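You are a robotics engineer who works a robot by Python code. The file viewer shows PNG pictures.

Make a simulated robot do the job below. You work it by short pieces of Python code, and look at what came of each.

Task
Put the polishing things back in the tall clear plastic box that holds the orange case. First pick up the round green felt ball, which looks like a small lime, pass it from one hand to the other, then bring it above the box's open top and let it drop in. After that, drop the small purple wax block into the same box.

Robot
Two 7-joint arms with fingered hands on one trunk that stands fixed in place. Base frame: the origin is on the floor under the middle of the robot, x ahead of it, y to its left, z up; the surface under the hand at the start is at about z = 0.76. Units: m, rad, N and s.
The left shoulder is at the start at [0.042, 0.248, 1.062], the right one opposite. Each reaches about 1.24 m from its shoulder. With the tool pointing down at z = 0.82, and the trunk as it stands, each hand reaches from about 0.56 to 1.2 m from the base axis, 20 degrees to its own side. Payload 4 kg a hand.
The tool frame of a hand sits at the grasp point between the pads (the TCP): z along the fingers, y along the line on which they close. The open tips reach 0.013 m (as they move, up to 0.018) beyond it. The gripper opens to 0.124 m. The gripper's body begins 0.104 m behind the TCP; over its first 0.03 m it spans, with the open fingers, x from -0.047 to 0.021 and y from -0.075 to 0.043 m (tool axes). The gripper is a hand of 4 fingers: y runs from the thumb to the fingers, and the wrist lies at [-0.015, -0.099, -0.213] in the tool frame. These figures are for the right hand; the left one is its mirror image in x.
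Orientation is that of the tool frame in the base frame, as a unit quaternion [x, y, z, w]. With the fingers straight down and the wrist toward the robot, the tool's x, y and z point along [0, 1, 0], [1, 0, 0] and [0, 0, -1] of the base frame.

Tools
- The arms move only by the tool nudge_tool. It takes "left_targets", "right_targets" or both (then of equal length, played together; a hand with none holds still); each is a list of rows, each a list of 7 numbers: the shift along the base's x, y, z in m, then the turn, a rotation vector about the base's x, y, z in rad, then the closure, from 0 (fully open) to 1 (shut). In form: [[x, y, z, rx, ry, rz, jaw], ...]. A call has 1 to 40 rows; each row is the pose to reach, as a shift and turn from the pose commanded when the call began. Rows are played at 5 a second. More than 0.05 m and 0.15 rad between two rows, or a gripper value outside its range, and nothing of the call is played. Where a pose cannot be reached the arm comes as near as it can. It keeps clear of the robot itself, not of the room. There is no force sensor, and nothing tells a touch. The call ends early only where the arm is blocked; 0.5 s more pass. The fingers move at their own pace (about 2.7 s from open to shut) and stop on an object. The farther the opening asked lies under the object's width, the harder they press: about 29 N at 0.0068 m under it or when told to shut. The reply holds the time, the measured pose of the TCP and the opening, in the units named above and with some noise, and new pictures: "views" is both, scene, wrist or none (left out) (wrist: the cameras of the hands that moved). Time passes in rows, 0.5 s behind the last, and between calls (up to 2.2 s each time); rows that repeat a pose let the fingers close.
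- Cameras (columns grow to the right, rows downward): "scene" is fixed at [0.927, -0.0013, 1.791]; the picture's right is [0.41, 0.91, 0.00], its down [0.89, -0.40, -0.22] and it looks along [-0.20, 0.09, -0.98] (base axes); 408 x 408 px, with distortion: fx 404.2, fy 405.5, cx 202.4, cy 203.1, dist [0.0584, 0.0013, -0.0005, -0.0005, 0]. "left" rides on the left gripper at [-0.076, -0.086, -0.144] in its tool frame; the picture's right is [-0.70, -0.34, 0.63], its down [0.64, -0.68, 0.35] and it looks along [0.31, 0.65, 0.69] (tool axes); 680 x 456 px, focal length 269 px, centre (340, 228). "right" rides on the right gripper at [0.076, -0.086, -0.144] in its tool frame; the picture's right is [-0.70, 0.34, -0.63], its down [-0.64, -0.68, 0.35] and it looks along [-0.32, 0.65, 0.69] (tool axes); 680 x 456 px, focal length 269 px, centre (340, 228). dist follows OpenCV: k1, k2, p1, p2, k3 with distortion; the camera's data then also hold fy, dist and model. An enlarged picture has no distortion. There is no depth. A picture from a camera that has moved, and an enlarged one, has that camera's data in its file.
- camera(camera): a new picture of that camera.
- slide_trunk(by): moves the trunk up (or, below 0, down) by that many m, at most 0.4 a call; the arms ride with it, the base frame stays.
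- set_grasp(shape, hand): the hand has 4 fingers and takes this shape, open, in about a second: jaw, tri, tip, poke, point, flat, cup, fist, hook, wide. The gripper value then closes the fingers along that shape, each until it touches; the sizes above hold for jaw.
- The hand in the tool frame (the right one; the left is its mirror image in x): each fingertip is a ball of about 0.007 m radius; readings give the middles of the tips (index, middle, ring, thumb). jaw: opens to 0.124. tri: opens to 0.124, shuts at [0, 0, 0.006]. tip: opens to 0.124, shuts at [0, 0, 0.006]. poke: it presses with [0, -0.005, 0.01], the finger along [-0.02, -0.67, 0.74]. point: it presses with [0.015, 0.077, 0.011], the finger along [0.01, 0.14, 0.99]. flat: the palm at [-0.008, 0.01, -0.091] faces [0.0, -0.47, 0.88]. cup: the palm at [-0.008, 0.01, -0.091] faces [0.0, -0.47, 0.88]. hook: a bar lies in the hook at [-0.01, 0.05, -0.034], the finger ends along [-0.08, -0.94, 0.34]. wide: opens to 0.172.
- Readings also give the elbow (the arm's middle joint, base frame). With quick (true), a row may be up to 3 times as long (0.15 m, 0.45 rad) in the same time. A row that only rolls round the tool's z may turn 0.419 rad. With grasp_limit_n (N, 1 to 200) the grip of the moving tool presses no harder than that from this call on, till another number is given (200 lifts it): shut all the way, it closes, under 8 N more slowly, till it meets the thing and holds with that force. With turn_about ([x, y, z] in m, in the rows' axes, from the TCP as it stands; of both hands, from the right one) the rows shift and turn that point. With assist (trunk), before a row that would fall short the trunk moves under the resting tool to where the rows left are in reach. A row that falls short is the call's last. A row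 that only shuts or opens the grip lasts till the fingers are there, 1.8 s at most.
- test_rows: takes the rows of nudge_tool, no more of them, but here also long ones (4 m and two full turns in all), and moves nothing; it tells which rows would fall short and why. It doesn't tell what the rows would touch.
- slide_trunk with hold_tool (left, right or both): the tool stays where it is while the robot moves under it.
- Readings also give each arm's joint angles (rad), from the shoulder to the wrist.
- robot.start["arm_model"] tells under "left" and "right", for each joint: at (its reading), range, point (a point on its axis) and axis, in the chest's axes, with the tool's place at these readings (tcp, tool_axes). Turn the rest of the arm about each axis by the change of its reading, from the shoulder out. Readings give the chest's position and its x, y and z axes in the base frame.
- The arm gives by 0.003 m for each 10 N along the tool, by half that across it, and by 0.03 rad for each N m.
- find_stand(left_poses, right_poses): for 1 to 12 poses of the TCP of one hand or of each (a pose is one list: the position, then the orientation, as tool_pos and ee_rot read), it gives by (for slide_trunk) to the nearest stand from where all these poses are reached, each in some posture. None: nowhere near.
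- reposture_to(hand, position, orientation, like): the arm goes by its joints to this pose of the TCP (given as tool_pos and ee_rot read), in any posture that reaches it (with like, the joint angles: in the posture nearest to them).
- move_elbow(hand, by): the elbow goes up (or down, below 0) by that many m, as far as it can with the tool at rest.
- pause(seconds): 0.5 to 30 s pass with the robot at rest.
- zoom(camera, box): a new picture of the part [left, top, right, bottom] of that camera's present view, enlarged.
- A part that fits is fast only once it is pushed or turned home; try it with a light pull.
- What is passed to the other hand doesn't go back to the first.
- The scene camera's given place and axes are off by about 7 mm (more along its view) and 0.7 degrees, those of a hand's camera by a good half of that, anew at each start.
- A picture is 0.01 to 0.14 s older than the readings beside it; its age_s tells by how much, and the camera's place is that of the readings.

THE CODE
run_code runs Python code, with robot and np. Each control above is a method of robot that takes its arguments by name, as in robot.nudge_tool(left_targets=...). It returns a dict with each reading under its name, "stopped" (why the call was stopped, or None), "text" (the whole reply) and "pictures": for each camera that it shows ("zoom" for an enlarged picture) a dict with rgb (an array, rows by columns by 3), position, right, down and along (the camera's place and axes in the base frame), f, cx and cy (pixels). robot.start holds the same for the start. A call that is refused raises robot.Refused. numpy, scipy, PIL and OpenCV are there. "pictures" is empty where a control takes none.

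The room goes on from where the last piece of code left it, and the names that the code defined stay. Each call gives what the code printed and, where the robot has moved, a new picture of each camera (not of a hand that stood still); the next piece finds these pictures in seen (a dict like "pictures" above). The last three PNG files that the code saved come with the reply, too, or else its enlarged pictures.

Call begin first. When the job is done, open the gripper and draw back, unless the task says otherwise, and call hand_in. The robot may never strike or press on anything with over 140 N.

Request:
begin()

```text
The code runs in /workdir/runs/start0.
time_s: 0.0
left_tool_pos: [0.7076, 0.3438, 1.1377]
left_ee_rot: [0.707, 0.707, 0.0, -0.001]
left_grip_width: 0.1236
left_shape: jaw
left_fingertips: [[-0.0081, 0.0686, 0.0049], [0.0095, 0.0682, 0.0047], [0.0262, 0.0696, -0.0007], [0.0003, -0.0688, 0.0007]]
left_joint angles: [1.501, 0.846, -0.606, 1.902, 1.11, -1.932, 0.696]
left_elbow: [0.3982, 0.6226, 1.0109]
right_tool_pos: [0.8828, -0.2071, 1.1107]
right_ee_rot: [0.707, 0.708, -0.001, 0.0]
right_grip_width: 0.1237
right_shape: jaw
right_fingertips: [[0.0083, 0.0692, 0.0053], [-0.0089, 0.0697, 0.0044], [-0.0259, 0.0695, -0.0001], [-0.0002, -0.0689, 0.0012]]
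right_joint angles: [1.777, 0.625, -1.103, 1.497, -2.051, 1.614, -2.395]
right_elbow: [0.4809, -0.5249, 1.0995]
trunk travel left (down, up): [-0.225, 0.253]
chest position: [0.0091, 0.0006, 1.0647]
chest axes: [[0.9873, -0.0003, -0.1591], [0.0002, 1.0, -0.0009], [0.1591, 0.0008, 0.9873]]
at 0 s; pictures: scene, right, left
```

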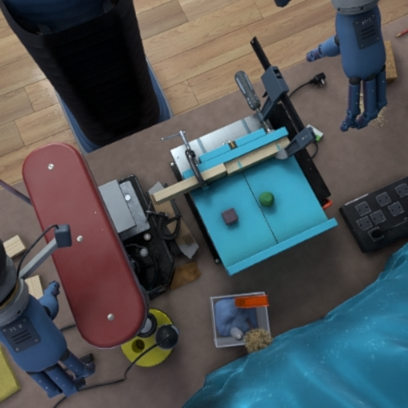

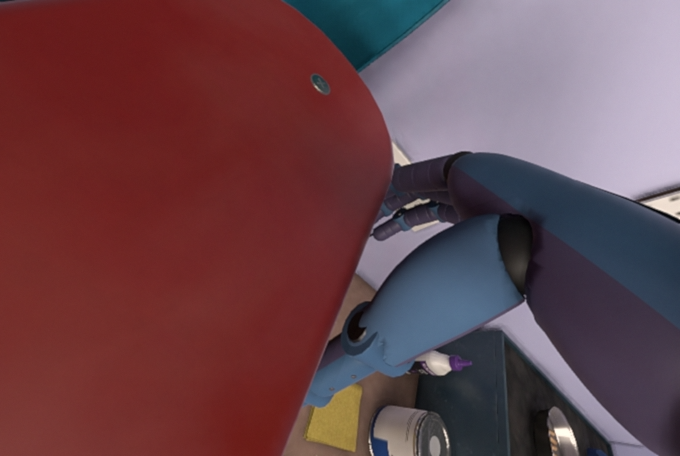

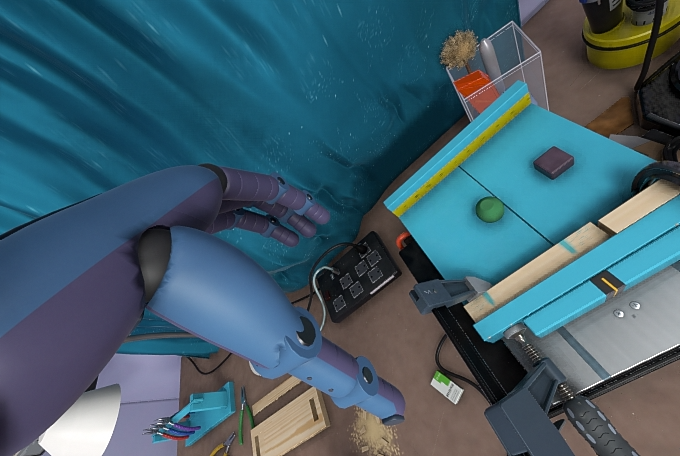

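```python
import numpy as np, json
from PIL import Image
print(robot.start.keys())
for k,v in robot.start['pictures'].items():
    print(k,{a:(b if a!='rgb' else b.shape) for a,b in v.items()})
print(json.dumps(robot.start['arm_model'],default=lambda x:np.array(x).tolist()))
z1=robot.zoom(camera='scene',box=[170,120,350,300])
z2=robot.zoom(camera='scene',box=[190,270,290,370])
z3=robot.zoom(camera='left',box=[420,0,640,240])
for i,z in enumerate([z1,z2,z3]):
    print({a:(b if a!='rgb' else b.shape) for a,b in z['pictures']['zoom'].items()})
```

```text
dict_keys(['stopped', 'text', 'time_s', 'left_tool_pos', 'left_ee_rot', 'left_grip_width', 'left_shape', 'left_fingertips', 'left_joint angles', 'left_elbow', 'right_tool_pos', 'right_ee_rot', 'right_grip_width', 'right_shape', 'right_fingertips', 'right_joint angles', 'right_elbow', 'trunk travel left (down, up)', 'chest position', 'chest axes', 'pictures', 'arm_model'])
scene {'position': array([ 9.270e-01, -1.300e-03,  1.791e+00]), 'right': array([0.4072, 0.9133, 0.    ]), 'down': array([ 0.8911, -0.3973, -0.2194]), 'along': array([-0.2004,  0.0894, -0.9756]), 'f': 404.2, 'cx': 202.4, 'cy': 203.1, 'fy': 405.5, 'dist': array([ 0.0584,  0.0013, -0.0005, -0.0005,  0.    ]), 'model': 'radial', 'age_s': 0.099, 'rgb': (408, 408, 3)}
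right {'position': array([ 0.7964, -0.1296,  1.2559]), 'right': array([ 0.3368, -0.6964,  0.6337]), 'down': array([-0.6816, -0.6446, -0.3462]), 'along': array([ 0.6497, -0.3153, -0.6917]), 'f': 268.6, 'cx': 340.0, 'cy': 228.0, 'age_s': 0.025, 'rgb': (456, 680, 3)}
left {'position': array([0.6213, 0.266 , 1.2833]), 'right': array([-0.3381, -0.6961, -0.6333]), 'down': array([-0.6807,  0.6456, -0.3463]), 'along': array([ 0.6499,  0.314 , -0.6921]), 'f': 268.6, 'cx': 340.0, 'cy': 228.0, 'age_s': 0.049, 'rgb': (456, 680, 3)}
{"left": {"at": [1.50029, 0.84701, -0.6058, 1.90241, 1.11003, -1.93278, 0.69726], "range": [[-1.15192, 2.96706], [-0.40143, 2.56563], [-2.56563, 2.56563], [0.03491, 2.51327], [-2.86234, 2.86234], [-2.00713, 2.00713], [-3.00197, 3.00197]], "point": [[0.0332, 0.1618, 0.0014], [0.0332, 0.2471, 0.0014], [0.1362, 0.3641, -0.0051], [0.3943, 0.623, 0.0086], [0.4593, 0.5521, 0.1338], [0.5368, 0.3559, 0.3829], [0.5766, 0.356, 0.345]], "axis": [[0.0001, -1.0, -0.0008], [0.0643, -0.0008, 0.9979], [-0.6608, -0.7494, 0.042], [0.5781, -0.5438, -0.6083], [-0.2375, 0.6011, -0.7631], [-0.4422, -0.7663, -0.4661], [-0.7247, -0.0008, 0.689]], "slides": [false, false, false, false, false, false, false], "tcp": [0.6695, 0.3411, 0.1888], "tool_axes": [[-0.0003, 1.0, 0.0009], [0.9864, 0.0001, 0.1642], [0.1641, 0.0009, -0.9864]]}, "right": {"at": [1.77605, 0.6257, -1.10322, 1.49767, -2.05094, 1.61495, -2.39442], "range": [[-1.15192, 2.96706], [-0.40143, 2.56563], [-2.56563, 2.56563], [0.03491, 2.51327], [-2.86234, 2.86234], [-2.00713, 2.00713], [-3.00197, 3.00197]], "point": [[0.0332, -0.1637, 0.0011], [0.0332, -0.249, 0.001], [0.1569, -0.3403, 0.0275], [0.4606, -0.5271, 0.1094], [0.5611, -0.4461, 0.2004], [0.7155, -0.2247, 0.3838], [0.7554, -0.2246, 0.3459]], "axis": [[0.0001, -1.0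, -0.0008], [0.2099, 0.0009, -0.9777], [0.7926, -0.5857, 0.1696], [-0.4454, -0.3661, 0.8171], [0.4732, 0.6785, 0.5619], [-0.4684, 0.734, -0.4919], [0.7245, 0.0005, -0.6893]], "slides": [false, false, false, false, false, false, false], "tcp": [0.8482, -0.2095, 0.1897], "tool_axes": [[0.0001, 1.0, 0.0007], [0.9865, -0.0002, 0.1638], [0.1638, 0.0007, -0.9865]]}}
{'position': array([ 9.270e-01, -1.300e-03,  1.791e+00]), 'right': array([0.4072, 0.9133, 0.    ]), 'down': array([ 0.8911, -0.3973, -0.2194]), 'along': array([-0.2004,  0.0894, -0.9756]), 'f': 921.7, 'cx': 73.8, 'cy': 188.3, 'age_s': 0.099, 'rgb': (408, 408, 3)}
{'position': array([ 9.270e-01, -1.300e-03,  1.791e+00]), 'right': array([0.4072, 0.9133, 0.    ]), 'down': array([ 0.8911, -0.3973, -0.2194]), 'along': array([-0.2004,  0.0894, -0.9756]), 'f': 1655.7, 'cx': 50.6, 'cy': -269.7, 'age_s': 0.099, 'rgb': (408, 408, 3)}
{'position': array([0.6213, 0.266 , 1.2833]), 'right': array([-0.3381, -0.6961, -0.6333]), 'down': array([-0.6807,  0.6456, -0.3463]), 'along': array([ 0.6499,  0.314 , -0.6921]), 'f': 510.4, 'cx': 34.0, 'cy': 433.2, 'age_s': 0.049, 'rgb': (456, 680, 3)}
at 0 s; pictures: 002_zoom.png, 003_zoom.png, 004_zoom.png
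```

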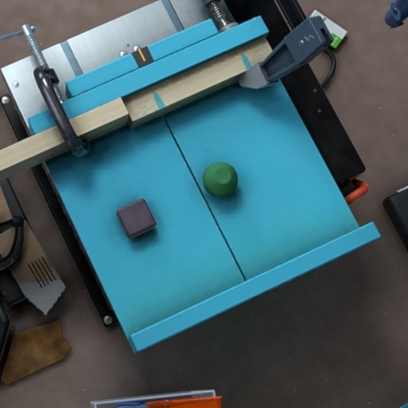

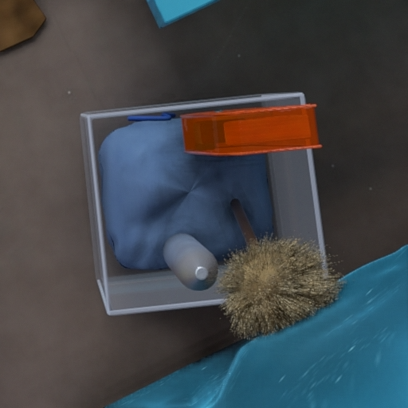

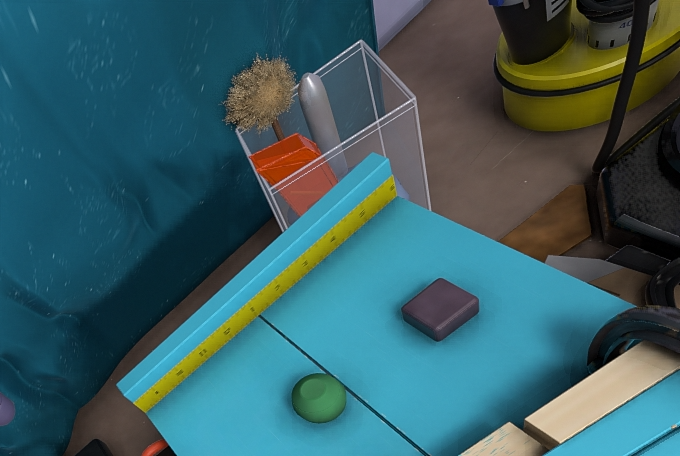

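```python
import cv2
from scipy.spatial.transform import Rotation as Rot
np.set_printoptions(precision=4,suppress=True)
def ray(p,u,v):
    x=(u-p['cx'])/p['f']; y=(v-p['cy'])/p.get('fy',p['f'])
    if 'dist' in p:
        K=np.array([[p['f'],0,p['cx']],[0,p['fy'],p['cy']],[0,0,1]])
        x,y=cv2.undistortPoints(np.array([[[u,v]]],float),K,np.array(p['dist']))[0,0]
    d=np.array(p['right'])*x+np.array(p['down'])*y+np.array(p['along'])
    return np.array(p['position']),d/np.linalg.norm(d)
def tri(*rs):
    A=np.zeros((3,3));b=np.zeros(3)
    for o,d in rs:
        M=np.eye(3)-np.outer(d,d);A+=M;b+=M@o
    x=np.linalg.solve(A,b)
    return x,[round(float(np.linalg.norm(np.cross(x-o,d))),4) for o,d in rs]
def onz(r,z):
    o,d=r; return o+d*(z-o[2])/d[2]
def proj(p,X):
    q=np.array(X)-p['position']
    x=q@p['right']/(q@p['along']);y=q@p['down']/(q@p['along'])
    if 'dist' in p:
        r2=x*x+y*y;k=1+p['dist'][0]*r2+p['dist'][1]*r2*r2;x*=k;y*=k
    return np.array([p['cx']+p['f']*x,p['cy']+p.get('fy',p['f'])*y])
Z1,Z2,Z3=[z['pictures']['zoom'] for z in (z1,z2,z3)]
S0=robot.start['pictures']['scene'];L0=robot.start['pictures']['left'];R0=robot.start['pictures']['right']
print('ball',tri(ray(Z1,220,179),ray(Z3,319,398)))
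print('block top',tri(ray(Z1,136,217),ray(Z3,441,303)))
print('fence end -y',tri(ray(Z1,135,351),ray(Z3,375,153)))
print('fence end +y',tri(ray(Z1,380,237),ray(Z3,117,385)))
print('slot/fence',tri(ray(Z1,245,281),ray(Z3,260,316)))
print('box c near,-y',tri(ray(Z2,82,114),ray(Z3,416,99)))
print('box c far,-y',tri(ray(Z2,108,315),ray(Z3,362,41)))
print('box c near,+y',tri(ray(Z2,303,94),ray(Z3,270,192)))
print('tube tip',tri(ray(Z2,201,272),ray(Z3,308,75)))
print('brush',tri(ray(Z2,281,285),ray(Z3,261,92)))
print('orange',tri(ray(Z2,317,105),ray(Z3,268,187)),tri(ray(Z2,320,147),ray(Z3,249,157)))
def up(p,name,s=2):
    Image.fromarray(p['rgb']).resize((p['rgb'].shape[1]*s,p['rgb'].shape[0]*s),Image.LANCZOS).save(name)
up(S0,'s0.png',3)
```

```text
ball (array([0.7999, 0.2181, 0.9173]), [0.0061, 0.0061])
block top (array([0.8013, 0.1269, 0.9157]), [0.0059, 0.0059])
fence end -y (array([0.9171, 0.0712, 0.9357]), [0.0063, 0.0063])
fence end +y (array([0.9125, 0.3233, 0.9435]), [0.0051, 0.0051])
slot/fence (array([0.8983, 0.1998, 0.9016]), [0.0063, 0.0063])
box c near,-y (array([0.9431, 0.0167, 0.9196]), [0.0071, 0.0071])
box c far,-y (array([ 1.0363, -0.0132,  0.9188]), [0.005, 0.005])
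box c near,+y (array([0.9784, 0.1235, 0.9203]), [0.0052, 0.0052])
tube tip (array([1.034 , 0.0371, 0.9366]), [0.0046, 0.0046])
brush (array([1.0535, 0.0689, 0.9454]), [0.0034, 0.0034])
orange (array([0.9845, 0.1244, 0.9224]), [0.0019, 0.0019]) (array([1.0037, 0.117 , 0.9435]), [0.0054, 0.0054])
at 0 s; pictures: s0.png
```

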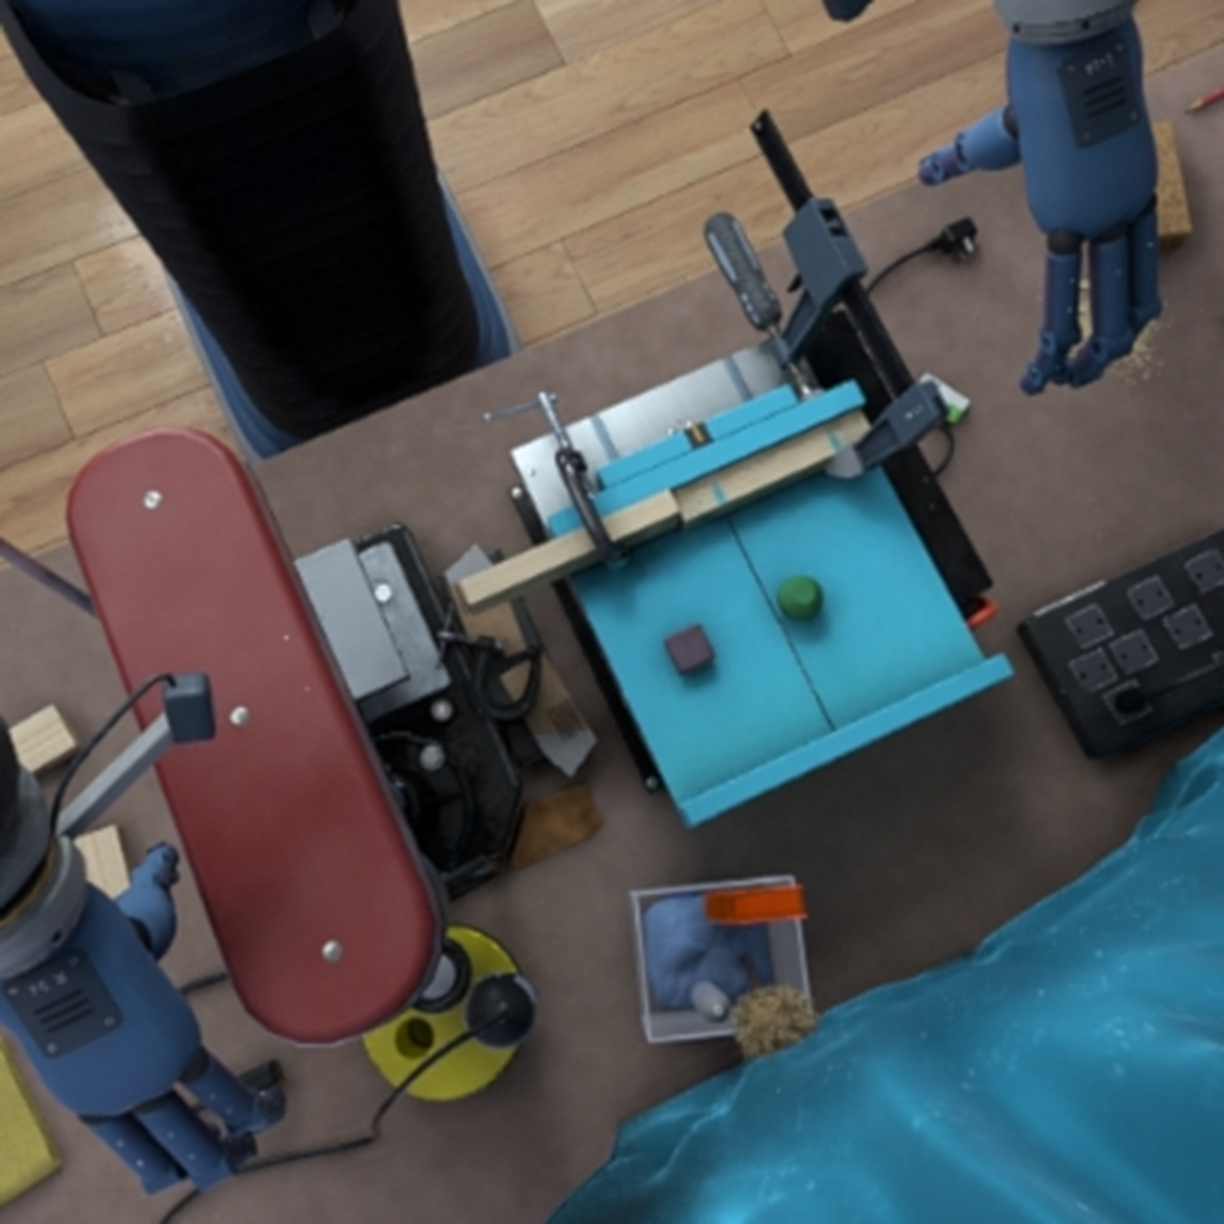

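```python
print('screw',tri(ray(S0,331/3,951/3),ray(R0,320,84)))
for uv in [(152,498),(239,716),(331,951),(190,428),(70,490),(310,1042),(440,940),(250,470),(230,990)]:
    print(uv,[onz(ray(S0,uv[0]/3,uv[1]/3),z) for z in (1.15,1.2)])
print('scene check tips',[proj(S0,np.array(robot.start['left_tool_pos'])+Rot.from_quat(robot.start['left_ee_rot']).apply(t))*3 for t in robot.start['left_fingertips']])
print('scene check tips',[proj(S0,np.array(robot.start['right_tool_pos'])+Rot.from_quat(robot.start['right_ee_rot']).apply(t))*3 for t in robot.start['right_fingertips']])
print('left cam tips',[proj(L0,np.array(robot.start['left_tool_pos'])+Rot.from_quat(robot.start['left_ee_rot']).apply(t)) for t in robot.start['left_fingertips']])
up(L0,'l0.png');up(R0,'r0.png')
```

```text
screw (array([ 0.9009, -0.1261,  1.1991]), [0.0053, 0.0053])
(152, 498) [array([ 0.6369, -0.145 ,  1.15  ]), array([ 0.6595, -0.1338,  1.2   ])]
(239, 716) [array([ 0.7688, -0.1436,  1.15  ]), array([ 0.7811, -0.1325,  1.2   ])]
(331, 951) [array([ 0.8998, -0.1421,  1.15  ]), array([ 0.902 , -0.1312,  1.2   ])]
(190, 428) [array([ 0.607 , -0.1124,  1.15  ]), array([ 0.6319, -0.1037,  1.2   ])]
(70, 490) [array([ 0.6148, -0.1838,  1.15  ]), array([ 0.6392, -0.1696,  1.2   ])]
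(310, 1042) [array([ 0.9359, -0.1668,  1.15  ]), array([ 0.9352, -0.1539,  1.2   ])]
(440, 940) [array([ 0.9176, -0.09  ,  1.15  ]), array([ 0.9183, -0.0831,  1.2   ])]
(250, 470) [array([ 0.6432, -0.0908,  1.15  ]), array([ 0.6653, -0.0838,  1.2   ])]
(230, 990) [array([ 0.8964, -0.1945,  1.15  ]), array([ 0.8988, -0.1794,  1.2   ])]
scene check tips [array([1036.2618,  392.9362]), array([1063.5588,  380.218 ]), array([1094.5557,  367.028 ]), array([941.5578, 185.0076])]
scene check tips [array([ 283.8995, 1088.0938]), array([ 252.5726, 1104.2569]), array([ 218.633 , 1120.4715]), array([178.555 , 849.0094])]
left cam tips [array([333.4718, 218.1969]), array([319.4168, 231.7982]), array([301.8259, 240.8625]), array([403.3031, 402.6611])]
at 0 s; pictures: l0.png, r0.png
```

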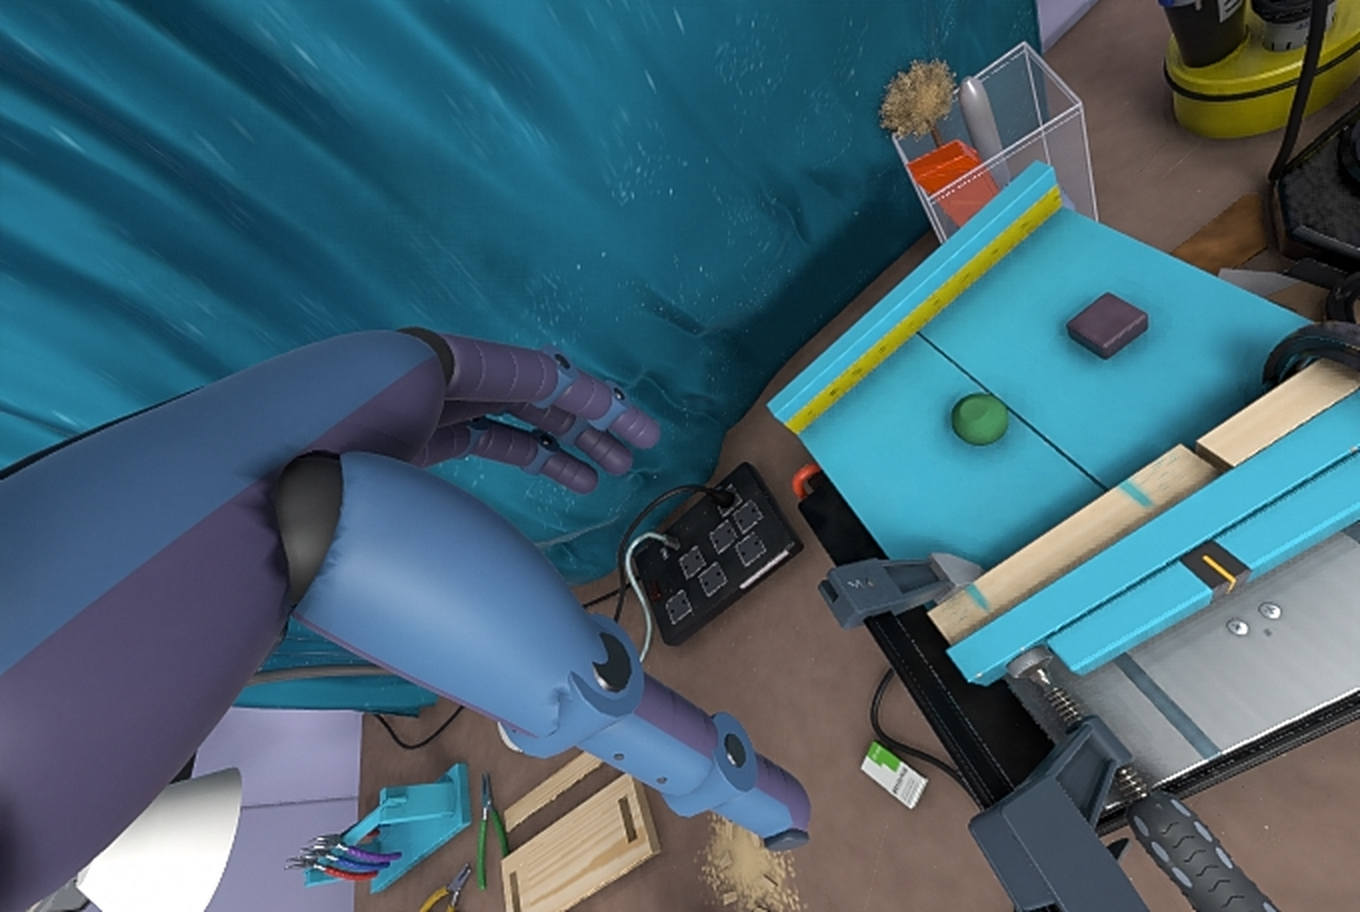

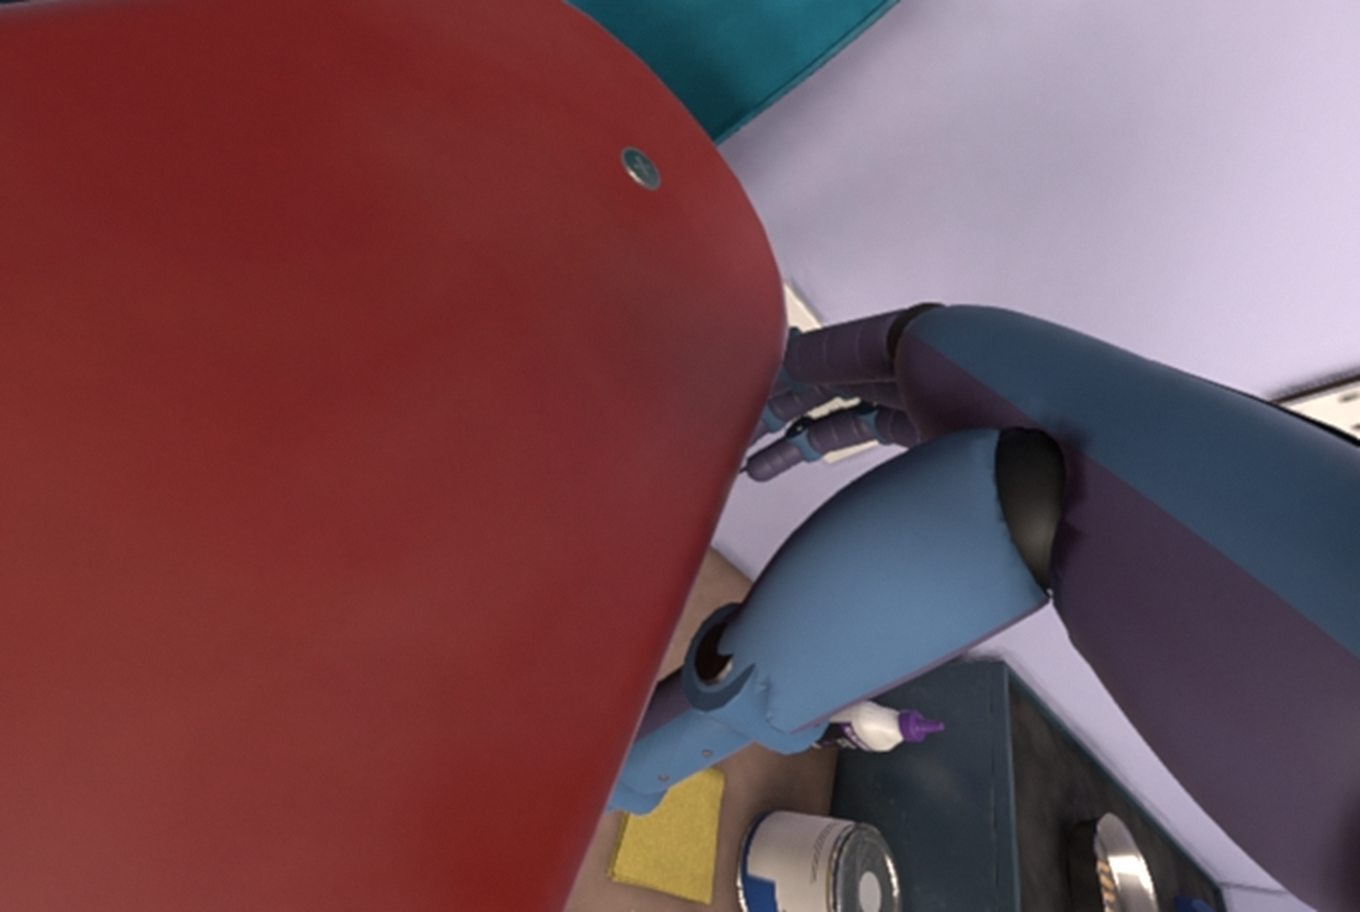

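```python
ST=dict(robot.start)
JAW={'left':0.0,'right':0.0}
def upd(r):
    for k,v in r.items():
        if k not in('pictures','text'): ST[k]=v
    if r.get('stopped'): print('STOPPED',r['stopped'])
    return r
def pose(h): return np.array(ST[h+'_tool_pos']),Rot.from_quat(ST[h+'_ee_rot'])
def show(h=None):
    for k in ([h] if h else ['left','right']):
        print(k,'pos',np.array(ST[k+'_tool_pos']),'q',np.array(ST[k+'_ee_rot']),'w',ST[k+'_grip_width'],'elb',np.array(ST[k+'_elbow']),'\n   j',np.array(ST[k+'_joint angles']))
def mkrows(h,p=None,R=None,jaw=None,step=0.03,astep=0.1,n=None,hold=0):
    p0,R0_=pose(h)
    dp=np.zeros(3) if p is None else np.array(p)-p0
    rv=np.zeros(3) if R is None else (R*R0_.inv()).as_rotvec()
    if n is None: n=max(1,int(np.ceil(max(np.linalg.norm(dp)/step,np.linalg.norm(rv)/astep))))
    j=JAW[h] if jaw is None else jaw
    rows=[[*map(float,dp*i/n),*map(float,rv*i/n),float(j)] for i in range(1,n+1)]
    return rows+[rows[-1]]*hold
def move(h,p=None,R=None,jaw=None,step=0.03,astep=0.1,hold=0,**kw):
    rows=mkrows(h,p,R,jaw,step,astep,hold=hold)
    assert len(rows)<=40,len(rows)
    r=upd(robot.nudge_tool(**{h+'_targets':rows},**kw))
    if jaw is not None: JAW[h]=jaw
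    return r
def rel(h,d,**kw): return move(h,pose(h)[0]+np.array(d),**kw)
def frame(y,z):
    z=np.array(z,float);z/=np.linalg.norm(z);y=np.array(y,float);y-=z*(y@z);y/=np.linalg.norm(y)
    return Rot.from_matrix(np.stack([np.cross(y,z),y,z],1))
def down(yaw): 
    a=np.radians(yaw);return frame([np.cos(a),np.sin(a),0],[0,0,-1])
r=rel('right',[0,-0.015,0.03],step=0.015);show()
r=upd(robot.slide_trunk(by=0.18));print(r['text'])
```

```text
left pos [0.7074 0.3443 1.1378] q [ 0.707  0.707 -0.001  0.   ] w 0.1236 elb [0.3982 0.6226 1.0109] 
   j [ 1.499  0.846 -0.606  1.902  1.112 -1.932  0.696]
right pos [ 0.8814 -0.2231  1.1419] q [ 0.707  0.708 -0.001  0.   ] w 0.1237 elb [ 0.478  -0.5263  1.1146] 
   j [ 1.813  0.63  -1.093  1.466 -2.026  1.637 -2.429]
time_s: 4.7
left_tool_pos: [0.7089, 0.3423, 1.3162]
left_ee_rot: [0.706, 0.708, 0.0, -0.004]
left_grip_width: 0.1236
left_shape: jaw
left_fingertips: [[-0.0081, 0.0686, 0.0049], [0.0095, 0.0682, 0.0047], [0.0262, 0.0696, -0.0007], [0.0003, -0.0688, 0.0007]]
left_joint angles: [1.306, 0.761, -0.527, 1.845, 1.002, -1.972, 0.618]
left_elbow: [0.3938, 0.5935, 1.1728]
right_tool_pos: [0.8824, -0.2235, 1.3213]
right_ee_rot: [0.707, 0.707, 0.001, 0.001]
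right_grip_width: 0.1237
right_shape: jaw
right_fingertips: [[0.0083, 0.0692, 0.0053], [-0.0089, 0.0697, 0.0044], [-0.0259, 0.0695, -0.0001], [-0.0002, -0.0689, 0.0012]]
right_joint angles: [1.77, 0.63, -1.271, 1.389, -1.941, 1.513, -2.429]
right_elbow: [0.4431, -0.5241, 1.3395]
trunk travel left (down, up): [-0.405, 0.073]
chest position: [-0.0193, 0.001, 1.2465]
chest axes: [[0.9998, 0.0, -0.0206], [-0.0001, 1.0, -0.0006], [0.0206, 0.0006, 0.9998]]
at 5 s; pictures: scene, right, left
```

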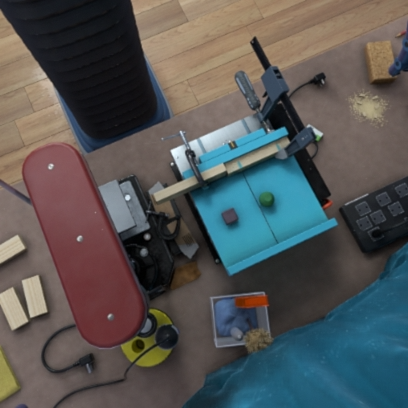

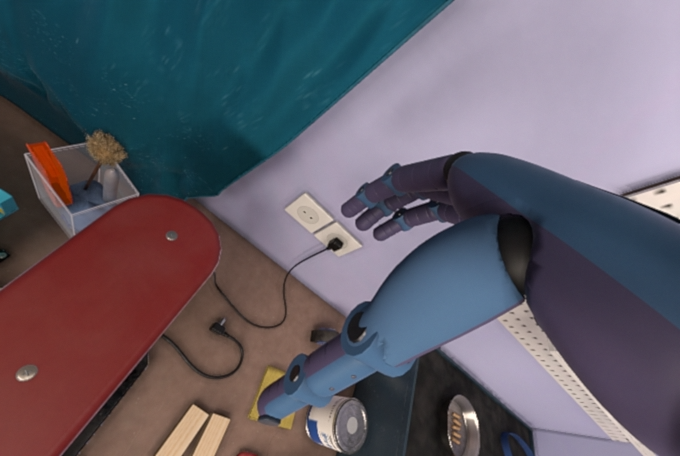

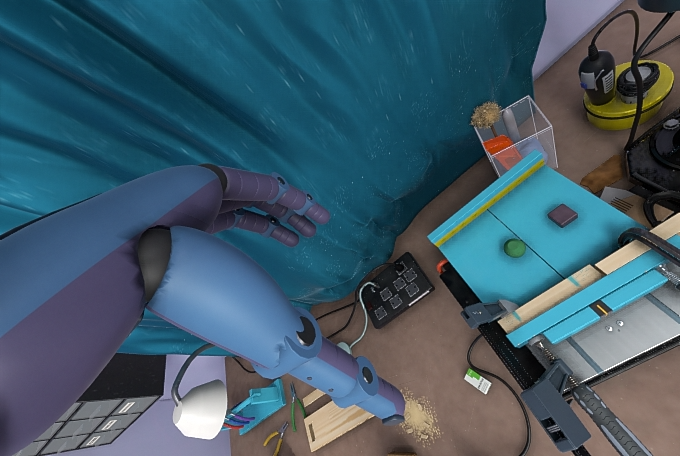

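```python
L1=seen['left'];R1=seen['right'];S1=seen['scene']
for sh in ['tip','tri']:
    r=upd(robot.set_grasp(shape=sh,hand='left'));JAW['left']=0
    print(sh,0,r['left_grip_width'],r['left_fingertips'])
    for j in (0.5,0.73,1.0):
        r=move('left',jaw=j,hold=2,views='wrist' if j==0.73 else 'none')
        print(sh,j,r['left_grip_width'],r['left_fingertips'])
        if j==0.73: Image.fromarray(r['pictures']['left']['rgb']).save(sh+'.png')
r=move('left',jaw=0.0,hold=2)
```

```text
tip 0 0.1232 [[0.0, 0.0686, 0.0047], [0.0078, -0.0071, -0.0541], [0.0236, -0.0112, -0.0646], [0.0003, -0.0688, 0.0007]]
tip 0.5 0.0631 [[0.0, 0.0383, 0.0057], [0.0091, -0.0069, -0.0571], [0.0229, -0.0096, -0.067], [0.0002, -0.0402, 0.0062]]
tip 0.73 0.0361 [[0.0007, 0.0241, 0.0045], [0.0079, -0.0064, -0.0582], [0.0248, -0.0102, -0.067], [-0.0018, -0.0264, 0.0065]]
tip 1.0 0.0002 [[-0.0002, 0.0032, 0.0055], [0.0088, -0.0065, -0.0576], [0.0248, -0.0102, -0.067], [-0.0014, -0.0096, 0.0068]]
tri 0 0.102 [[-0.0081, 0.0659, 0.0064], [0.0091, 0.06, 0.0049], [0.0248, -0.0102, -0.067], [0.0008, -0.066, 0.0022]]
tri 0.5 0.0618 [[-0.0095, 0.0378, 0.0054], [0.0089, 0.0375, 0.0052], [0.0238, -0.0107, -0.0676], [-0.0005, -0.0391, 0.0063]]
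tri 0.73 0.0334 [[-0.0079, 0.0234, 0.0054], [0.009, 0.0239, 0.0048], [0.0239, -0.01, -0.0665], [0.0006, -0.0243, 0.0061]]
tri 1.0 0.0001 [[-0.0089, 0.0028, 0.0051], [0.0092, 0.0029, 0.0048], [0.0239, -0.0099, -0.0695], [0.0006, -0.0038, 0.0057]]
at 23 s; pictures: scene, left, tip.png, tri.png
```

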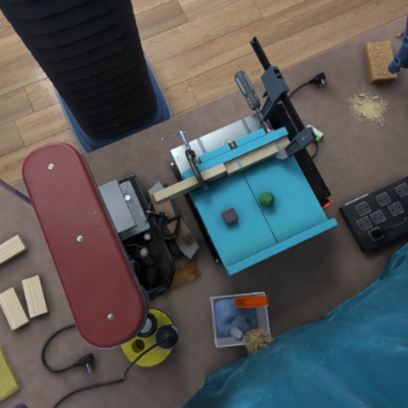

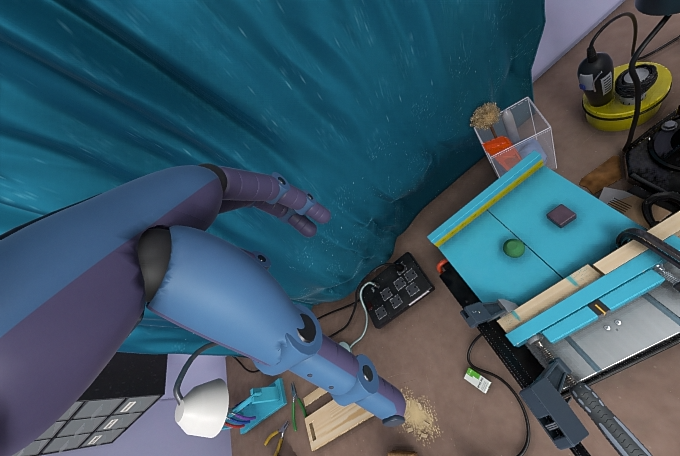

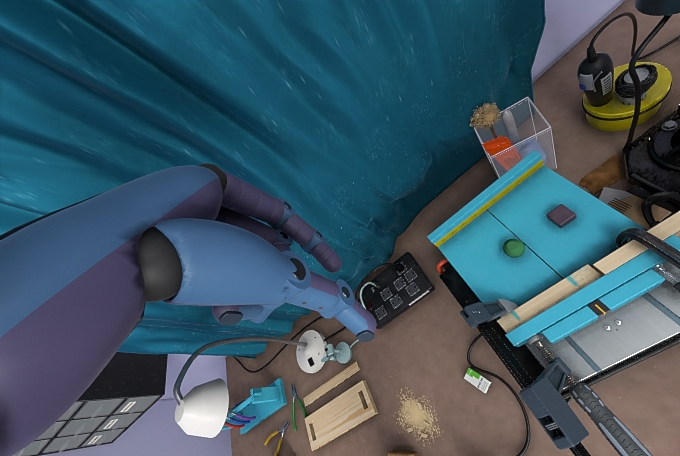

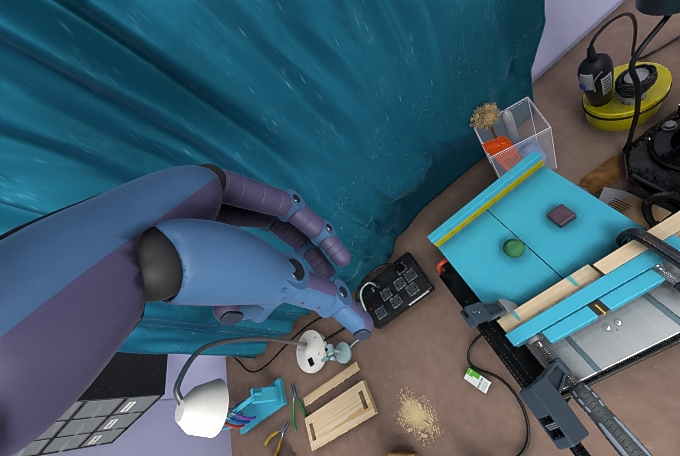

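```python
from scipy.optimize import least_squares
AM=robot.start['arm_model']
def chest():
    return np.array(ST['chest position']),np.array(ST['chest axes']).T
def fk(h,q,ch=None):
    m=AM[h];c,C=ch or chest()
    Rm=np.eye(3);t=np.zeros(3);pts=[]
    for i in range(7):
        p=np.array(m['point'][i]);a=np.array(m['axis'][i])
        pts.append(c+C@(Rm@p+t))
        Ri=Rot.from_rotvec(a/np.linalg.norm(a)*(q[i]-m['at'][i])).as_matrix()
        t=Rm@(p-Ri@p)+t;Rm=Rm@Ri
    return c+C@(Rm@np.array(m['tcp'])+t),Rot.from_matrix(C@Rm@np.array(m['tool_axes']).T),np.array(pts)
for h in ('left','right'):
    p,R,pts=fk(h,ST[h+'_joint angles']);print(p,R.as_quat(),pose(h)[0],pts[3],ST[h+'_elbow'],pts[5])
def ik(h,p,R,q0,w=0.002,ch=None):
    lo,hi=np.array(AM[h]['range']).T
    q0=np.clip(q0,lo+0.031,hi-0.031)
    def f(q):
        a,B,_=fk(h,q,ch);return np.r_[a-p,0.3*(B*R.inv()).as_rotvec(),w*(q-q0)]
    s=least_squares(f,q0,bounds=(lo+0.03,hi-0.03));return s.x,np.linalg.norm(s.fun[:6])
def margin(h,q):
    lo,hi=np.array(AM[h]['range']).T;return np.minimum(q-lo,hi-q)
def drill_d(X):
    lo=np.array([0.62,-0.19,0.76]);hi=np.array([0.95,-0.075,1.205])
    return np.linalg.norm(np.maximum(0,np.maximum(lo-X,X-hi)),axis=-1)
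def clear(h,q,ch=None):
    p,R,pts=fk(h,q,ch)
    segs=[(pts[1],pts[3]),(pts[3],pts[5]),(pts[5],p)]
    return [round(float(drill_d(np.linspace(a,b,20)).min()),3) for a,b in segs]
def track(h,poses,q):
    out=[]
    for (p,R) in poses:
        p0,R0_,_=fk(h,q);rv=(R*R0_.inv()).as_rotvec()
        n=int(max(np.linalg.norm(p-p0)/0.05,np.linalg.norm(rv)/0.2))+1
        worst=0;cl=9
        for i in range(1,n+1):
            q,e=ik(h,p0+(p-p0)*i/n,Rot.from_rotvec(rv*i/n)*R0_,q);worst=max(worst,e);cl=min(cl,min(clear(h,q)))
        _,_,pts=fk(h,q)
        print(h,p,'err %.4f'%worst,'q',q.round(2),'marg',margin(h,q).min().round(2),'elb',pts[3].round(2),'wr',pts[5].round(2),'clr',clear(h,q),cl)
    return q
qR=np.array(ST['right_joint angles']);qL=np.array(ST['left_joint angles'])
for yaw in (0,30,45,60,90):
    print(yaw);track('right',[(np.array([0.78,0.15,1.30]),down(yaw)),(np.array([0.8,0.218,0.92]),down(yaw))],qR)
```

```text
[0.6986 0.3405 1.3269] [ 0.7077  0.7066  0.0037 -0.0004] [0.7044 0.3429 1.3208] [0.398  0.5925 1.1725] [0.3993, 0.5921, 1.1728] [0.5986 0.3545 1.5398]
[ 0.8759 -0.2247  1.3302] [0.7076 0.7066 0.0032 0.0036] [ 0.882  -0.2243  1.3232] [ 0.4452 -0.5263  1.34  ] [0.4431, -0.5241, 1.3395] [ 0.7747 -0.2395  1.5424]
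0
right [0.78 0.15 1.3 ] err 0.0000 q [ 1.8   0.16 -1.34  1.4  -2.02  1.64 -1.97] marg 0.36 elb [ 0.52 -0.29  1.37] wr [0.68 0.13 1.51] clr [0.218, 0.203, 0.244] 0.114
right [0.8   0.218 0.92 ] err 0.0000 q [ 1.44  0.07 -1.59  1.34 -2.34  1.35 -1.77] marg 0.47 elb [ 0.53 -0.25  1.17] wr [0.7  0.2  1.13] clr [0.106, 0.026, 0.278] 0.019
30
right [0.78 0.15 1.3 ] err 0.0000 q [ 1.75  0.21 -1.27  1.41 -1.87  1.42 -2.47] marg 0.53 elb [ 0.52 -0.32  1.34] wr [0.7  0.09 1.51] clr [0.216, 0.189, 0.244] 0.114
right [0.8   0.218 0.92 ] err 0.0000 q [ 1.38  0.14 -1.51  1.36 -2.23  1.09 -2.33] marg 0.54 elb [ 0.52 -0.28  1.14] wr [0.72 0.16 1.13] clr [0.134, 0.002, 0.23] 0.002
45
right [0.78 0.15 1.3 ] err 0.0000 q [ 1.72  0.22 -1.22  1.38 -1.76  1.36 -2.76] marg 0.24 elb [ 0.52 -0.33  1.33] wr [0.72 0.07 1.51] clr [0.209, 0.179, 0.244] 0.114
right [0.8   0.218 0.92 ] err 0.0000 q [ 1.35  0.15 -1.45  1.34 -2.09  1.   -2.68] marg 0.32 elb [ 0.52 -0.29  1.13] wr [0.74 0.14 1.13] clr [0.142, 0.0, 0.212] 0.0
60
right [0.78 0.15 1.3 ] err 0.0186 q [ 1.76  0.25 -1.3   1.37 -1.57  1.26 -2.97] marg 0.03 elb [ 0.52 -0.34  1.35] wr [0.73 0.06 1.51] clr [0.232, 0.196, 0.245] 0.114
right [0.8   0.218 0.92 ] err 0.0038 q [ 1.62  0.13 -1.86  1.3  -1.57  0.67 -2.97] marg 0.03 elb [ 0.53 -0.28  1.25] wr [0.76 0.13 1.13] clr [0.135, 0.0, 0.2] 0.0
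90
right [0.78 0.15 1.3 ] err 0.1535 q [ 1.76  0.31 -1.33  1.57 -1.57  1.15 -2.97] marg 0.03 elb [ 0.51 -0.37  1.35] wr [0.67 0.06 1.49] clr [0.255, 0.202, 0.252] 0.114
right [0.8   0.218 0.92 ] err 0.1125 q [ 1.9   0.04 -2.31  1.5  -1.57  0.17 -2.97] marg 0.03 elb [ 0.52 -0.24  1.39] wr [0.7  0.11 1.11] clr [0.214, 0.041, 0.185] 0.041
at 23 s; pictures: none, as the robot has not moved
```

```python
def ik_e(h,p,R,q0,ez,ch=None):
    lo,hi=np.array(AM[h]['range']).T
    q0=np.clip(q0,lo+0.031,hi-0.031)
    def f(q):
        a,B,pts=fk(h,q,ch);return np.r_[a-p,0.3*(B*R.inv()).as_rotvec(),0.05*(pts[3][2]-ez),0.0005*(q-q0)]
    s=least_squares(f,q0,bounds=(lo+0.03,hi-0.03));return s.x,np.linalg.norm(s.fun[:6])
for yaw in (-20,0,20,40):
    q=np.array([1.44,0.07,-1.59,1.34,-2.34,1.35,-1.77])
    for ez in (1.2,1.3,1.36,1.4,1.44):
        q,e=ik_e('right',np.array([0.8,0.218,0.92]),down(yaw),q,ez)
        _,_,pts=fk('right',q)
        print(yaw,ez,'%.4f'%e,q.round(2),margin('right',q).min().round(2),pts[3].round(2),clear('right',q))
```

```text
-20 1.2 0.0000 [ 1.5  -0.01 -1.69  1.27 -2.26  1.5  -1.44] 0.39 [ 0.53 -0.21  1.2 ] [0.09, 0.036, 0.293]
-20 1.3 0.0000 [ 1.72 -0.07 -2.    1.27 -1.97  1.29 -1.31] 0.33 [ 0.53 -0.18  1.3 ] [0.132, 0.062, 0.293]
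-20 1.36 0.0000 [ 1.85 -0.15 -2.21  1.27 -1.78  1.13 -1.26] 0.25 [ 0.51 -0.14  1.36] [0.189, 0.109, 0.293]
-20 1.4 0.0000 [ 1.95 -0.23 -2.38  1.27 -1.61  1.   -1.24] 0.17 [ 0.49 -0.1   1.4 ] [0.234, 0.146, 0.293]
-20 1.44 0.0000 [ 2.03 -0.33 -2.54  1.27 -1.43  0.87 -1.25] 0.03 [ 0.47 -0.06  1.43] [0.272, 0.18, 0.293]
0 1.2 0.0000 [ 1.5   0.06 -1.69  1.34 -2.27  1.29 -1.72] 0.46 [ 0.53 -0.24  1.2 ] [0.102, 0.025, 0.278]
0 1.3 0.0000 [ 1.71  0.   -1.99  1.34 -2.04  1.09 -1.58] 0.4 [ 0.53 -0.22  1.3 ] [0.132, 0.044, 0.278]
0 1.36 0.0000 [ 1.84 -0.07 -2.19  1.34 -1.88  0.94 -1.5 ] 0.33 [ 0.52 -0.18  1.36] [0.185, 0.085, 0.278]
0 1.4 0.0000 [ 1.94 -0.15 -2.34  1.34 -1.75  0.82 -1.46] 0.23 [ 0.5  -0.14  1.4 ] [0.228, 0.118, 0.278]
0 1.44 0.0000 [ 2.04 -0.27 -2.53  1.34 -1.57  0.65 -1.44] 0.03 [ 0.47 -0.09  1.44] [0.277, 0.158, 0.278]
20 1.2 0.0000 [ 1.5   0.12 -1.68  1.37 -2.2   1.08 -2.05] 0.52 [ 0.53 -0.27  1.2 ] [0.12, 0.012, 0.245]
20 1.3 0.0000 [ 1.71  0.06 -1.99  1.37 -2.01  0.87 -1.9 ] 0.46 [ 0.53 -0.24  1.3 ] [0.14, 0.028, 0.245]
20 1.36 0.0000 [ 1.84 -0.02 -2.19  1.37 -1.88  0.72 -1.82] 0.38 [ 0.52 -0.21  1.36] [0.184, 0.066, 0.245]
20 1.4 0.0000 [ 1.93 -0.09 -2.34  1.37 -1.77  0.6  -1.77] 0.23 [ 0.51 -0.17  1.4 ] [0.225, 0.095, 0.245]
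20 1.44 0.0000 [ 2.03 -0.21 -2.52  1.37 -1.62  0.44 -1.73] 0.05 [ 0.48 -0.12  1.44] [0.272, 0.131, 0.245]
40 1.2 0.0000 [ 1.5   0.15 -1.68  1.35 -2.01  0.89 -2.47] 0.53 [ 0.53 -0.29  1.2 ] [0.133, 0.0, 0.218]
40 1.3 0.0000 [ 1.71  0.09 -2.    1.35 -1.81  0.67 -2.36] 0.49 [ 0.53 -0.26  1.3 ] [0.147, 0.017, 0.218]
40 1.36 0.0000 [ 1.84  0.01 -2.21  1.35 -1.66  0.51 -2.31] 0.36 [ 0.52 -0.23  1.36] [0.186, 0.053, 0.218]
40 1.4 0.0000 [ 1.93 -0.06 -2.36  1.35 -1.52  0.38 -2.3 ] 0.2 [ 0.51 -0.19  1.4 ] [0.224, 0.081, 0.218]
40 1.44 0.0000 [ 2.02 -0.17 -2.54  1.35 -1.26  0.23 -2.39] 0.03 [ 0.49 -0.14  1.44] [0.266, 0.11, 0.218]
at 23 s; pictures: none, as the robot has not moved
```

```python
def hand_frames(psi,roll,s,al,be,pitch=0):
    # c: right hand's nominal pointing direction
    G=Rot.from_euler('z',psi,degrees=True)*Rot.from_euler('x',pitch,degrees=True)*Rot.from_euler('y',roll,degrees=True)
    c=G.apply([0,1,0]);a=G.apply([1,0,0]);b=G.apply([0,0,s])
    al,be=np.radians([al,be])
    return frame(a,np.cos(al)*c+np.sin(al)*b),frame(b,-np.cos(be)*c+np.sin(be)*a)
def trk(h,p,R,q):
    p0,R0_,_=fk(h,q);rv=(R*R0_.inv()).as_rotvec();n=5;w=0
    for i in range(1,n+1):
        q,e=ik(h,p0+(p-p0)*i/n,Rot.from_rotvec(rv*i/n)*R0_,q);w=max(w,e)
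    return q,w
qR0=np.array([1.95,-0.1,-2.0,1.35,-1.7,1.3,-1.5]);qR0,_=ik('right',np.array([0.72,0.18,1.25]),down(-15),qR0)
qL0,_=ik('left',np.array([0.7,0.4,1.25]),down(0),qL)
H=np.array([0.72,0.2,1.25])
for psi in (0,-25):
  for roll,s in ((45,1),(-45,-1),(0,1),(0,-1),(-90,-1),(90,1)):
    for t in (0,30):
        # tilt so that both hands point downward/forward
        best=None
        RR,RL=hand_frames(psi,roll,s,0,0)
        pref=np.array([0.5,0,-1.0])
        al=t*np.sign(RL.apply([0,1,0])@pref);be=t*np.sign(RR.apply([0,1,0])@pref)
        RR,RL=hand_frames(psi,roll,s,al,be)
        a,ea=trk('right',H,RR,qR0);b,eb=trk('left',H,RL,qL0)
        print(psi,roll,s,al,be,'R %.3f'%ea,a.round(1),margin('right',a).min().round(2),min(clear('right',a)),'L %.3f'%eb,b.round(1),margin('left',b).min().round(2))
```

```text
0 45 1 -0.0 0.0 R 0.000 [ 1.7  0.5 -1.5  1.8 -1.9  0.5 -0.4] 0.69 0.099 L 0.000 [ 0.6  0.2  0.2  1.8  1.7 -1.1  0.1] 0.57
0 45 1 -30.0 30.0 R 0.000 [ 1.8  0.4 -1.6  1.6 -1.2  0.9 -1.3] 0.81 0.158 L 0.000 [ 0.6  0.5 -0.   2.   1.3 -0.9  0.4] 0.48
0 -45 -1 0.0 -0.0 R 0.000 [ 1.   0.3 -0.9  1.8 -2.8  0.  -1.5] 0.03 0.002 L 0.000 [ 0.8  0.4 -0.   1.9  1.4 -1.6  1.8] 0.42
0 -45 -1 30.0 -30.0 R 0.001 [ 0.9  0.2 -0.7  1.9 -2.8  0.7 -2.1] 0.03 0.071 L 0.000 [ 1.   0.5 -0.2  1.7  1.5 -1.9  1.5] 0.12
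0 0 1 -0.0 0.0 R 0.000 [ 1.3  0.5 -1.2  1.9 -2.8  0.5 -0.6] 0.08 0.025 L 0.000 [ 0.7  0.1  0.3  1.6  2.1 -1.4 -0.8] 0.46
0 0 1 -30.0 30.0 R 0.000 [ 1.8  0.5 -1.6  1.8 -2.2  0.6 -1. ] 0.63 0.14 L 0.000 [ 0.5  0.1  0.2  1.9  1.9 -0.9 -0.9] 0.54
0 0 -1 0.0 0.0 R 0.000 [ 1.3  0.5 -1.2  1.9 -2.8  0.5 -0.6] 0.08 0.025 L 0.000 [ 1.   0.7 -0.4  1.7  1.8 -1.7  2.4] 0.33
0 0 -1 30.0 30.0 R 0.000 [ 1.8  0.5 -1.6  1.8 -2.2  0.6 -1. ] 0.63 0.14 L 0.000 [ 0.8  0.5 -0.1  2.   1.3 -1.8  2.9] 0.11
0 -90 -1 0.0 -0.0 R 0.000 [ 1.1  0.4 -1.1  1.6 -2.8 -0.6 -2.1] 0.03 0.0 L 0.000 [ 0.6  0.3  0.1  1.9  1.4 -1.2  1.1] 0.58
0 -90 -1 30.0 -30.0 R 0.048 [ 0.8  0.2 -0.8  1.8 -2.7 -0.  -2.7] 0.12 0.043 L 0.000 [ 0.8  0.5 -0.1  1.9  1.2 -1.4  1.1] 0.59
0 90 1 0.0 0.0 R 0.000 [ 1.7  0.5 -1.6  1.6 -1.   0.8 -0.6] 0.86 0.133 L 0.000 [ 0.6  0.3  0.1  1.9  1.4 -1.2  1.1] 0.58
0 90 1 30.0 30.0 R 0.000 [ 1.8  0.5 -1.6  1.9 -1.8  0.7  0.6] 0.64 0.152 L 0.000 [ 0.8  0.5 -0.1  1.9  1.2 -1.4  1.1] 0.59
-25 45 1 -0.0 0.0 R 0.000 [ 1.7  0.4 -1.5  2.  -2.5  1.   0.3] 0.38 0.125 L 0.000 [ 0.7  0.2  0.2  1.6  2.  -1.4  0. ] 0.55
-25 45 1 -30.0 30.0 R 0.000 [ 1.9  0.4 -1.7  1.8 -1.7  0.8 -0.5] 0.75 0.183 L 0.000 [ 0.7  0.3  0.1  1.8  1.7 -1.2  0. ] 0.74
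-25 -45 -1 0.0 -0.0 R 0.029 [ 0.5 -0.3 -0.3  1.9 -2.7  0.5 -2.7] 0.08 0.116 L 0.000 [ 0.9  0.5 -0.1  1.6  1.7 -1.7  1.5] 0.26
-25 -45 -1 30.0 -30.0 R 0.017 [ 2.5 -0.2 -2.5  2.  -2.8  1.3  0.3] 0.03 0.212 L 0.000 [ 1.2  0.5 -0.5  1.4  1.8 -2.   1.2] 0.05
-25 0 1 -0.0 0.0 R 0.051 [ 2.5 -0.2 -2.5  2.  -2.8  1.1  1.2] 0.03 0.205 L 0.000 [ 0.8  0.   0.3  1.3  2.3 -1.7 -0.7] 0.31
-25 0 1 -30.0 30.0 R 0.000 [ 1.9  0.4 -1.7  1.9 -2.5  1.1 -0.4] 0.38 0.178 L 0.000 [ 0.7  0.1  0.3  1.7  2.1 -1.3 -0.8] 0.47
-25 0 -1 0.0 0.0 R 0.051 [ 2.5 -0.2 -2.5  2.  -2.8  1.1  1.2] 0.03 0.205 L 0.000 [ 1.2  0.7 -0.8  1.4  2.2 -1.8  2. ] 0.2
-25 0 -1 30.0 30.0 R 0.000 [ 1.9  0.4 -1.7  1.9 -2.5  1.1 -0.4] 0.38 0.178 L 0.000 [ 0.9  0.7 -0.3  1.7  1.8 -1.7  2.5] 0.35
-25 -90 -1 0.0 -0.0 R 0.036 [ 0.9  0.3 -0.8  1.8 -2.8 -0.1 -2.6] 0.06 0.024 L 0.000 [ 0.7  0.3  0.   1.7  1.8 -1.4  0.8] 0.58
-25 -90 -1 30.0 -30.0 R 0.103 [ 2.5 -0.4 -2.5  2.  -2.8  1.7 -0.1] 0.03 0.256 L 0.000 [ 0.9  0.5 -0.2  1.7  1.6 -1.6  0.7] 0.44
-25 90 1 0.0 0.0 R 0.000 [ 1.8  0.5 -1.7  1.8 -1.7  0.6  0.4] 0.67 0.15 L 0.000 [ 0.7  0.3  0.   1.7  1.8 -1.4  0.8] 0.58
-25 90 1 30.0 30.0 R 0.000 [ 1.8  0.3 -1.6  1.9 -2.2  1.1  1.2] 0.58 0.172 L 0.000 [ 0.9  0.5 -0.2  1.7  1.6 -1.6  0.7] 0.44
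at 23 s; pictures: none, as the robot has not moved
```

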